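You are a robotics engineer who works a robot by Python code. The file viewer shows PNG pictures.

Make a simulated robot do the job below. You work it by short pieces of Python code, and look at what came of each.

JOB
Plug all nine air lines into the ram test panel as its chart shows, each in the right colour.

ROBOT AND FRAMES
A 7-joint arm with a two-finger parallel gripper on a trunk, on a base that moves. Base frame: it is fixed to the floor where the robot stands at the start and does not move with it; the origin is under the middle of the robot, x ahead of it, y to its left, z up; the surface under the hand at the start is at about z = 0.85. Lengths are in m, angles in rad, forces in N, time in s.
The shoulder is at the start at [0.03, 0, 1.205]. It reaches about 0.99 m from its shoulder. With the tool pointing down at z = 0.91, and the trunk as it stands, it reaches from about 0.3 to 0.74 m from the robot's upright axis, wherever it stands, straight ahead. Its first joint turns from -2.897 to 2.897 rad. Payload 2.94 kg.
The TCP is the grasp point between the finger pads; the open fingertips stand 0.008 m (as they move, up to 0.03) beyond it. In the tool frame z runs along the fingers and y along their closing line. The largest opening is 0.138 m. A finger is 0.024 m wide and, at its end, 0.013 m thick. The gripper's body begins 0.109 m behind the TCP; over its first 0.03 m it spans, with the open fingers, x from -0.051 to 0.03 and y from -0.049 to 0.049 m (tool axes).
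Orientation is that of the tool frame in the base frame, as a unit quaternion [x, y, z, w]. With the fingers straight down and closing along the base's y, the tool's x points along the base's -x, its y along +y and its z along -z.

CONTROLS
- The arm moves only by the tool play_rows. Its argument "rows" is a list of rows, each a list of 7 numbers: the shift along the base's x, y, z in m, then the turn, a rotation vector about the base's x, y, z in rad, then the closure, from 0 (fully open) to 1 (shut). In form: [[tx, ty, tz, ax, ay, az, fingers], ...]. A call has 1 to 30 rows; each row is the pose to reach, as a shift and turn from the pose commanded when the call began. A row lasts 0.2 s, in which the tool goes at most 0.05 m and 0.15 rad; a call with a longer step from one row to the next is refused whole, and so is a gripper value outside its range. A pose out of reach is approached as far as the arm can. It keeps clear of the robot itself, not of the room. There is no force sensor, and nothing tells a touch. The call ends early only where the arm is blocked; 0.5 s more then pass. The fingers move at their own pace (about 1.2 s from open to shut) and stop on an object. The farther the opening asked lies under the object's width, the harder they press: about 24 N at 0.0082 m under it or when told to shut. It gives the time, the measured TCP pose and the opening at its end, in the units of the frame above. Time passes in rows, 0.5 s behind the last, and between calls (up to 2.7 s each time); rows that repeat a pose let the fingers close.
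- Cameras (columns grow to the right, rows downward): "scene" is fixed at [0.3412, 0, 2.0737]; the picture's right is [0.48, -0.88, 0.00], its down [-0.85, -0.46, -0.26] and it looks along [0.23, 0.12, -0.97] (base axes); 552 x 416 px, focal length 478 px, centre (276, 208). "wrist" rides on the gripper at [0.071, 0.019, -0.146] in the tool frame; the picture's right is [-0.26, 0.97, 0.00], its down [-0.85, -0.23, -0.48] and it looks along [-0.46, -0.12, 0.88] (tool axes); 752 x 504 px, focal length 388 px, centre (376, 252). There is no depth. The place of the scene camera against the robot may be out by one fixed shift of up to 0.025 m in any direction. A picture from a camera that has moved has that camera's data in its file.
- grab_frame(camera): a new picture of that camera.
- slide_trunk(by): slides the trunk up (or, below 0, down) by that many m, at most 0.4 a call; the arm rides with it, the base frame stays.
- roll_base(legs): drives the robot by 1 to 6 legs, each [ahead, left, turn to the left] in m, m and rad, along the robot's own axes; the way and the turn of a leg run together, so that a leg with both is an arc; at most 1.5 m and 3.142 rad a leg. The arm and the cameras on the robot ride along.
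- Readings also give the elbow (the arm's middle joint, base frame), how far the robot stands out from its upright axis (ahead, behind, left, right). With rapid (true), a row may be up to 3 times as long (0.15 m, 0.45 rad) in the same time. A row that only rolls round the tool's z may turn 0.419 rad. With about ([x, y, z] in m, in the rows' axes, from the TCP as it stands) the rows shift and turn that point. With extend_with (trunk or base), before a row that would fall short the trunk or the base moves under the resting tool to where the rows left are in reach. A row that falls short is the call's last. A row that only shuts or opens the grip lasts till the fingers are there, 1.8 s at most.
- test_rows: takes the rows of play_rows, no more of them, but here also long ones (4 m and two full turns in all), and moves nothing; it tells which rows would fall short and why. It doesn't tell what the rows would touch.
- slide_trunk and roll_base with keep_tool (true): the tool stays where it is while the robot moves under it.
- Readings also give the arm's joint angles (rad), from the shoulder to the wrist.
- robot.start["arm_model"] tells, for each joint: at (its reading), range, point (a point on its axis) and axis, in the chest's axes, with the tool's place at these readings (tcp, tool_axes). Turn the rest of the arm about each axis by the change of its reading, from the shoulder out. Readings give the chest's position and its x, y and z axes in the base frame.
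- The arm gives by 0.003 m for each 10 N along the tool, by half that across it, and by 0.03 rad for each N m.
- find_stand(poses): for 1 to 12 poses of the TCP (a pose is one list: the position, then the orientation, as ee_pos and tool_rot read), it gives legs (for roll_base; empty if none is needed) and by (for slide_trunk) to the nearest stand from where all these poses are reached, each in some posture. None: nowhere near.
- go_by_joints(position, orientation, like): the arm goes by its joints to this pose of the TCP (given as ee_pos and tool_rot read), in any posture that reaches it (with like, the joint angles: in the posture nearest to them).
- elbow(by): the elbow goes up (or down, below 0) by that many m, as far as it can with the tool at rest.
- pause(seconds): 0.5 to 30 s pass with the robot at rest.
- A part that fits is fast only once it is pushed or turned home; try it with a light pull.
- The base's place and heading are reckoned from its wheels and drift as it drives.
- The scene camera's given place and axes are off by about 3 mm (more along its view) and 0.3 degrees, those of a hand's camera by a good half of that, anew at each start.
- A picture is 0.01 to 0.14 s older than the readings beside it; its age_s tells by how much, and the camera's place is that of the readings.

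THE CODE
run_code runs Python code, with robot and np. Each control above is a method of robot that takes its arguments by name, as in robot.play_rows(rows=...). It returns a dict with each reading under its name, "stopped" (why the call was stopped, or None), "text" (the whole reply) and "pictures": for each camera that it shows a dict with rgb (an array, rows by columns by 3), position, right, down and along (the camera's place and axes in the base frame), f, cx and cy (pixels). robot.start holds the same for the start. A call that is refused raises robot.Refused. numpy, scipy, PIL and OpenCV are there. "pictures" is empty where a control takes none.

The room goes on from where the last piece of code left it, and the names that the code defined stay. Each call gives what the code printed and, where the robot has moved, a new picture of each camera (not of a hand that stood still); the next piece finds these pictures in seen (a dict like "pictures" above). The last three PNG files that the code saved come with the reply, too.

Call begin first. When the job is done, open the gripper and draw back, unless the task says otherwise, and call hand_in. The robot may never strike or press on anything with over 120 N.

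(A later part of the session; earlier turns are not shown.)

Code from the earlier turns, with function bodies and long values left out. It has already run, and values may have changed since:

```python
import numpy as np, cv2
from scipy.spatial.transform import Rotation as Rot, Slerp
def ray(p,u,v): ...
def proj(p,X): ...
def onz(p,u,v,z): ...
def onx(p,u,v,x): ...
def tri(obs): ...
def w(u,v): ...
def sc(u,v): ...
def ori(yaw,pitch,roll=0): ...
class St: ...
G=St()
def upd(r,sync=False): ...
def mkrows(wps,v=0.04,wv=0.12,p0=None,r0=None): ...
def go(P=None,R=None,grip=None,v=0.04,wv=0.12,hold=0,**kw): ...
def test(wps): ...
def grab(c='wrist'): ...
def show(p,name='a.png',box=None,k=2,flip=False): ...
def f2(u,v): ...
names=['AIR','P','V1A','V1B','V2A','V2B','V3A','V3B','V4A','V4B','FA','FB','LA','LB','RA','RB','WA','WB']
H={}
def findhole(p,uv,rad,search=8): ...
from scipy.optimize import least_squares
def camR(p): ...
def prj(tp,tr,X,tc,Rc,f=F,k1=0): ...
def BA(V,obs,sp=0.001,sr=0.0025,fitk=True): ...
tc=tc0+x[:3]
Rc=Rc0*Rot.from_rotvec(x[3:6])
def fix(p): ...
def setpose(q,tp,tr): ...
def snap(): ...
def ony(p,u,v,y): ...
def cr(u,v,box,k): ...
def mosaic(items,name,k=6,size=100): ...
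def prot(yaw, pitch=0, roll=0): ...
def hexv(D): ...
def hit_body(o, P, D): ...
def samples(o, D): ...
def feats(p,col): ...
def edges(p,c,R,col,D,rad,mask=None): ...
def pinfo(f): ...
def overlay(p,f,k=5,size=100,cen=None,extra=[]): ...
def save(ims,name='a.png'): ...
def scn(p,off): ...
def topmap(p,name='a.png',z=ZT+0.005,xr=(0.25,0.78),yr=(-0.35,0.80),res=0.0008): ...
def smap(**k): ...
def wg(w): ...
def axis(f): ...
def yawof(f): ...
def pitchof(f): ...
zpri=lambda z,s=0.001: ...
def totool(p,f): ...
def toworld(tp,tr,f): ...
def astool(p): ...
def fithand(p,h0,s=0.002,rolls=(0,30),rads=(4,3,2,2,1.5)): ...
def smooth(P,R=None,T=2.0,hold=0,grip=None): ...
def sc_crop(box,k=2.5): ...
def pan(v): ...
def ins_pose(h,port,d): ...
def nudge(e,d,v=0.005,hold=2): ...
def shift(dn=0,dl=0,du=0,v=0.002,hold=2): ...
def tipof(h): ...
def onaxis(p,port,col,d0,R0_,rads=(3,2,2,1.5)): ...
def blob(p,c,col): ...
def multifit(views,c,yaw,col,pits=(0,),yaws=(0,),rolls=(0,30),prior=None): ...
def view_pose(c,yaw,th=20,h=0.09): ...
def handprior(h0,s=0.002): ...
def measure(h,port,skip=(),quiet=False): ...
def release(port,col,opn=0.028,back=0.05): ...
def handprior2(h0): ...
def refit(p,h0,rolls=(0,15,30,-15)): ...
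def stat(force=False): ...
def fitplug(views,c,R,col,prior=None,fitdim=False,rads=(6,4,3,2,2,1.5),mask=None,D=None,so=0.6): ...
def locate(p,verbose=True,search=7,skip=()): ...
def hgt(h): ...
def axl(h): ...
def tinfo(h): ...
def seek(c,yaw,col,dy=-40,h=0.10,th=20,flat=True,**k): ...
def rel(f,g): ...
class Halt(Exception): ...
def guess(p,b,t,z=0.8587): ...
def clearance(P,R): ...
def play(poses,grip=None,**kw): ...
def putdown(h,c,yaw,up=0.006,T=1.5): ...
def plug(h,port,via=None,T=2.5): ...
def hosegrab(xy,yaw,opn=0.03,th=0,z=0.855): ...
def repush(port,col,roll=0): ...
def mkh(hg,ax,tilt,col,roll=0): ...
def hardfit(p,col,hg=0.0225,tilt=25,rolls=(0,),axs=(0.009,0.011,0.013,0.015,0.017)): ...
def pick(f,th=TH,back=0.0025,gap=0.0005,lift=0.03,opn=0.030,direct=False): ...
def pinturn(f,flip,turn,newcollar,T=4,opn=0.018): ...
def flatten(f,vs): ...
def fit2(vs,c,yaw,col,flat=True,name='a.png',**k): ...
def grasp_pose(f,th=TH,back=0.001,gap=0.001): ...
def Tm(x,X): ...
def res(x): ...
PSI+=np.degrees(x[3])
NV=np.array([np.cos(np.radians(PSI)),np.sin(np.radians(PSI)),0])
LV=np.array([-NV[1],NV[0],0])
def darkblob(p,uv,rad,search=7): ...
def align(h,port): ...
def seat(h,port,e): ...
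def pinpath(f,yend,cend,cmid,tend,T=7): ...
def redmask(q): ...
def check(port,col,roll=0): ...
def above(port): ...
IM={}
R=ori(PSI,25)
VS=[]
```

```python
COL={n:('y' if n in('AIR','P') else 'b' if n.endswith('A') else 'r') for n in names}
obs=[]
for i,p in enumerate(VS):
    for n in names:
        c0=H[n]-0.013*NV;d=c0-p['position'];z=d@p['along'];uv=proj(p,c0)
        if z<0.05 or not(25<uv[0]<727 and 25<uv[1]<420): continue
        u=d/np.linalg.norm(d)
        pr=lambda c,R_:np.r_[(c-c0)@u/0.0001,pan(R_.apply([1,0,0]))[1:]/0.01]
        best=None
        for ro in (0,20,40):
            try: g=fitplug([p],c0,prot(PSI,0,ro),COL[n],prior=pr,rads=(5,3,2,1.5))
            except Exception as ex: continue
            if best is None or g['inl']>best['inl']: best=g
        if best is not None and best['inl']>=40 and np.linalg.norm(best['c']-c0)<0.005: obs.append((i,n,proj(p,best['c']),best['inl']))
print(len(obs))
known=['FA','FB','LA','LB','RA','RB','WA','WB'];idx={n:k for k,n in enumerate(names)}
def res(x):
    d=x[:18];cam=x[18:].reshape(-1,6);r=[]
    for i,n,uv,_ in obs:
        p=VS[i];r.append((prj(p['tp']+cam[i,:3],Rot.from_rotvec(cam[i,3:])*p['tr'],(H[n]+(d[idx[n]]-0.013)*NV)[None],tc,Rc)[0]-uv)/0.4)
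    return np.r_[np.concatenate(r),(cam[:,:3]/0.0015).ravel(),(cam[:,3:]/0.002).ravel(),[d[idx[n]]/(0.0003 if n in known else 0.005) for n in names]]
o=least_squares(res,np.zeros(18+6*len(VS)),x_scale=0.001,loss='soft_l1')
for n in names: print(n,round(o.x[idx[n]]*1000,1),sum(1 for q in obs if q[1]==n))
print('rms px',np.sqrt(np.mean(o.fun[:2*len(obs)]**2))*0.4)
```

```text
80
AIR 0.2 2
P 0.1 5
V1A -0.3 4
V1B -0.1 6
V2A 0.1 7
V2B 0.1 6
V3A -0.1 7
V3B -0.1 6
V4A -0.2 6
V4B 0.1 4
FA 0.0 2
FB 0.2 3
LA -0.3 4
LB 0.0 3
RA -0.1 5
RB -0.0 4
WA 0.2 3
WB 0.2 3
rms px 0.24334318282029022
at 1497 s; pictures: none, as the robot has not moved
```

```python
go([0.50,-0.03,1.18],ori(10,20))
go([0.44,0.22,1.22],ori(20,25),grip=0.0,hold=3);pa=snap();show(pa,'a.png',k=1.8,flip=True)
go([0.42,0.22,1.24],ori(20,62),hold=3);pb=snap();show(pb,'b.png',k=1.8,flip=True)
go([0.45,0.2,1.22],ori(20,15));go([0.40,-0.10,1.25],ori(0,15));go([0.36,-0.25,1.25],ori(-20,15),hold=3)
robot.pause(seconds=3)
s=grab('scene');show(s,'c.png',box=(85,0,425,300),k=4);stat(True)
```

```text
pos [ 0.3592 -0.2503  1.2527] err mm [-0.8 -0.3  2.7] rot err 0.1 w 0.1379 q [2.108, 0.684, 1.876, 1.827, -0.723, 1.309, 0.295]
at 1511 s; pictures: scene, wrist, a.png, b.png, c.png
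```

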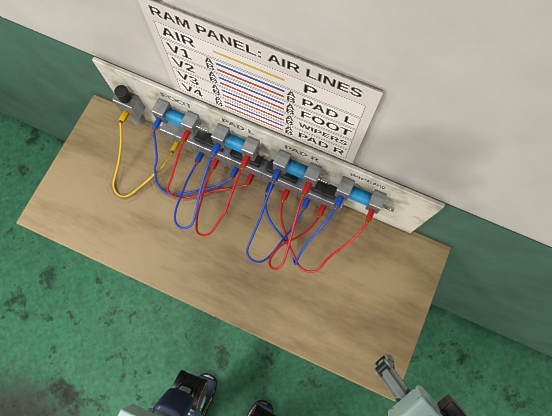

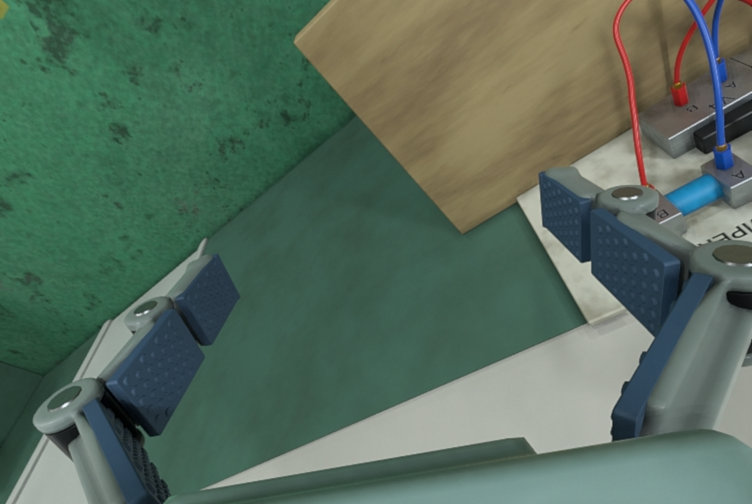

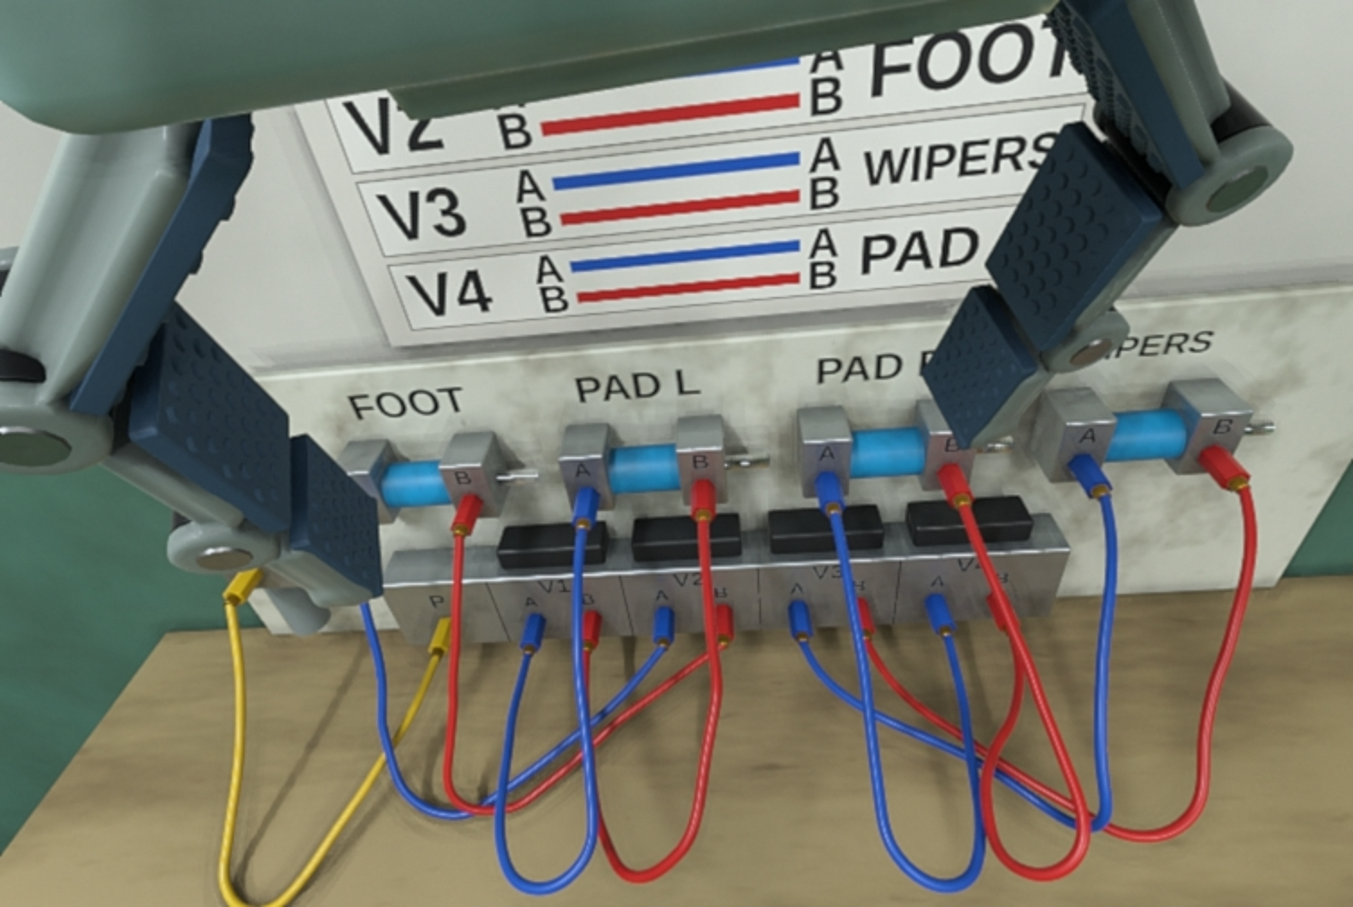

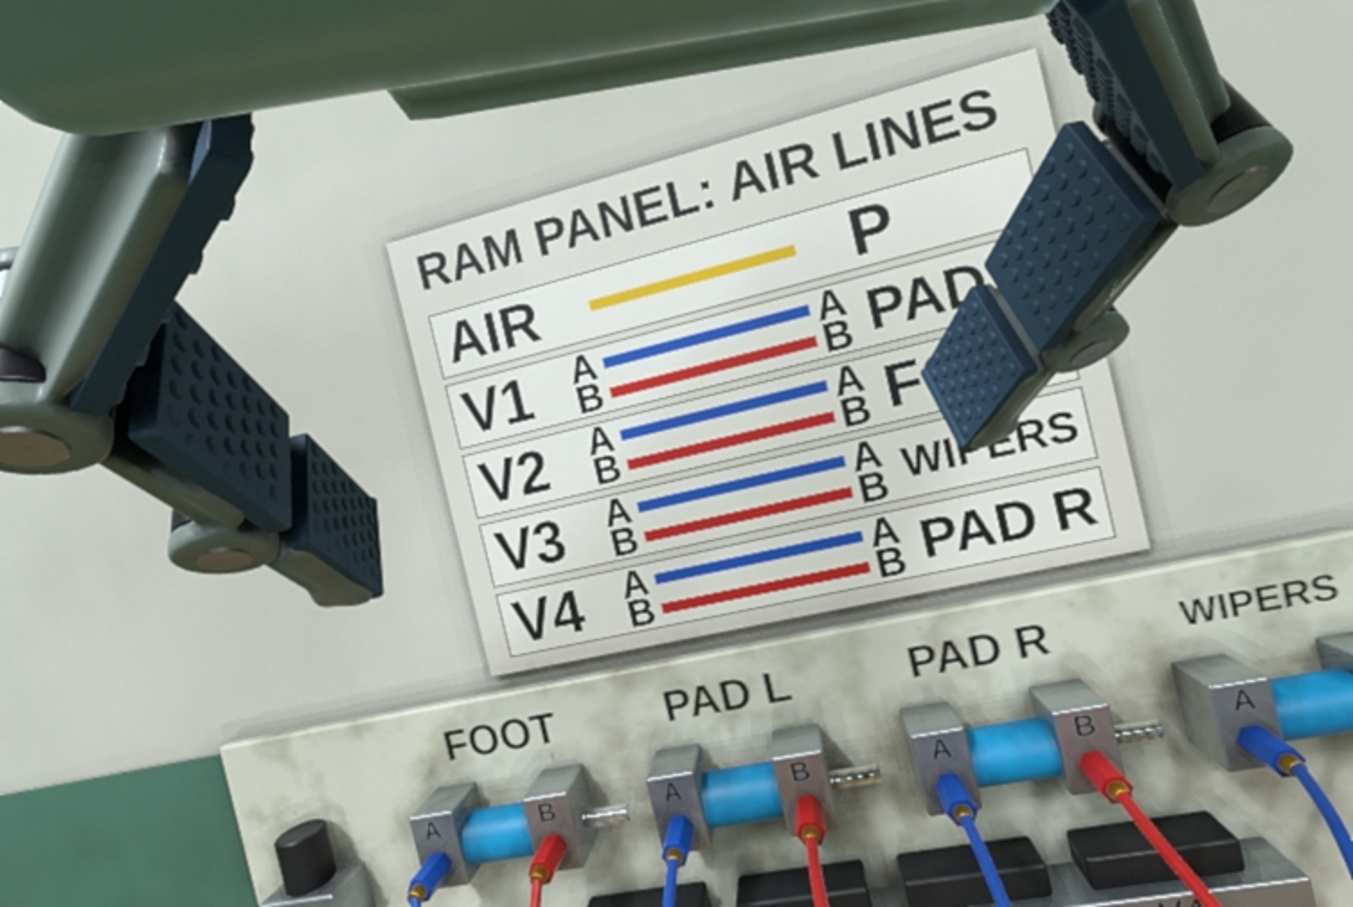

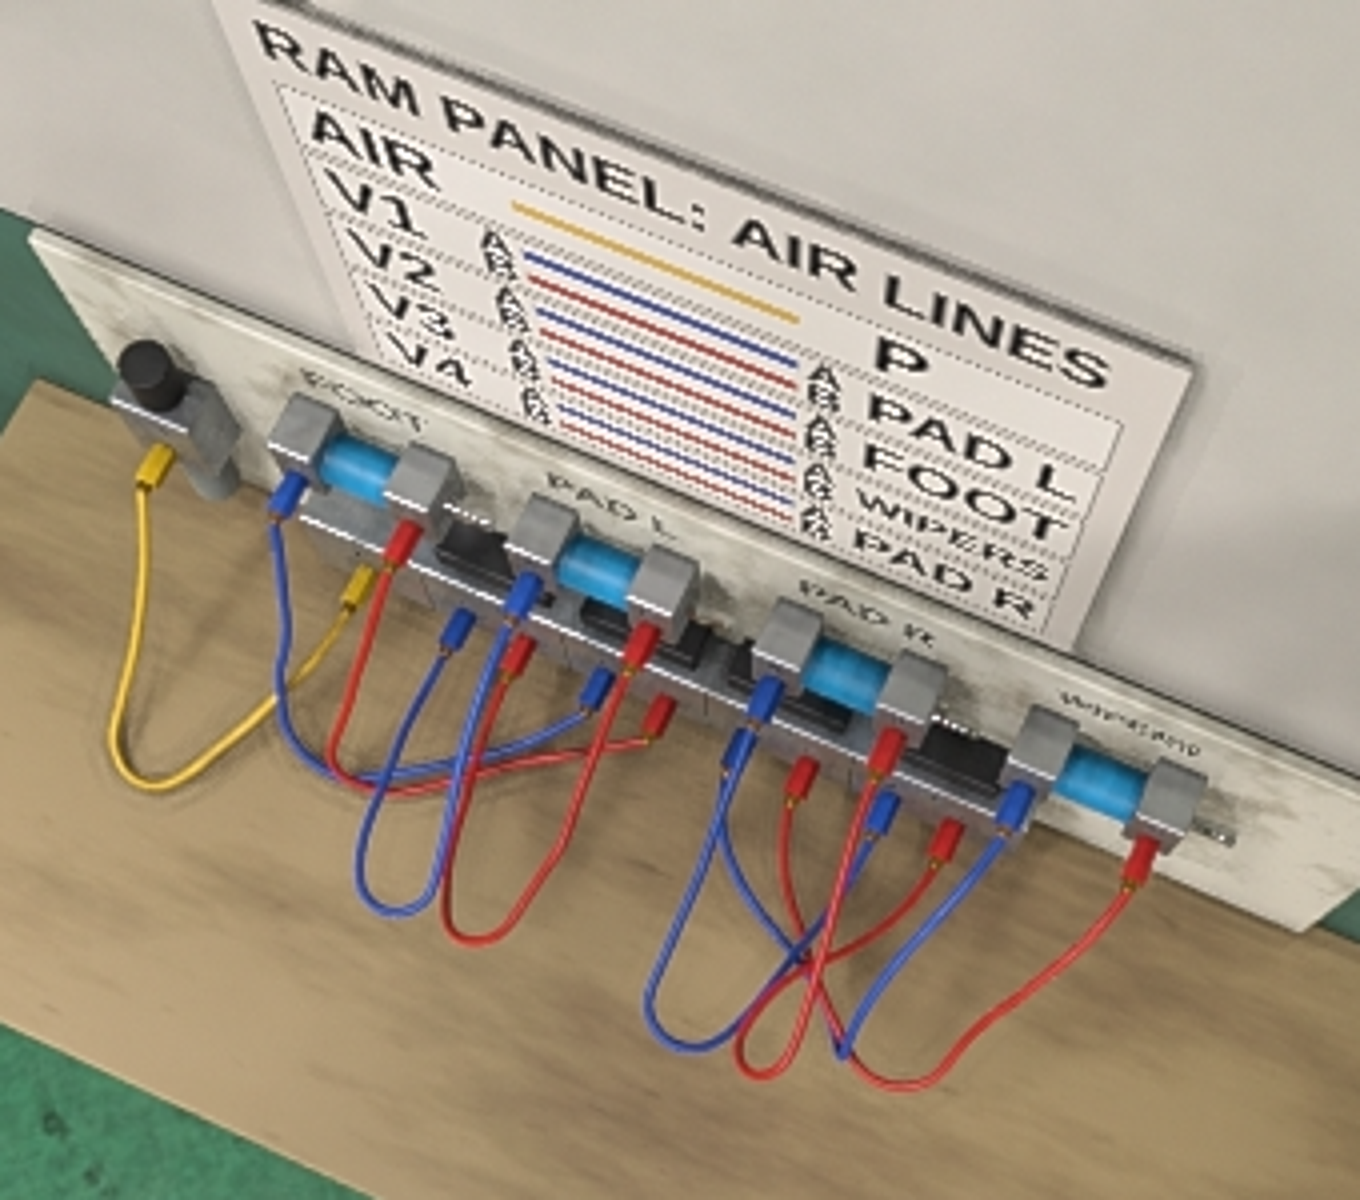

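Request:
hand_in()

```text
Handed in.
```

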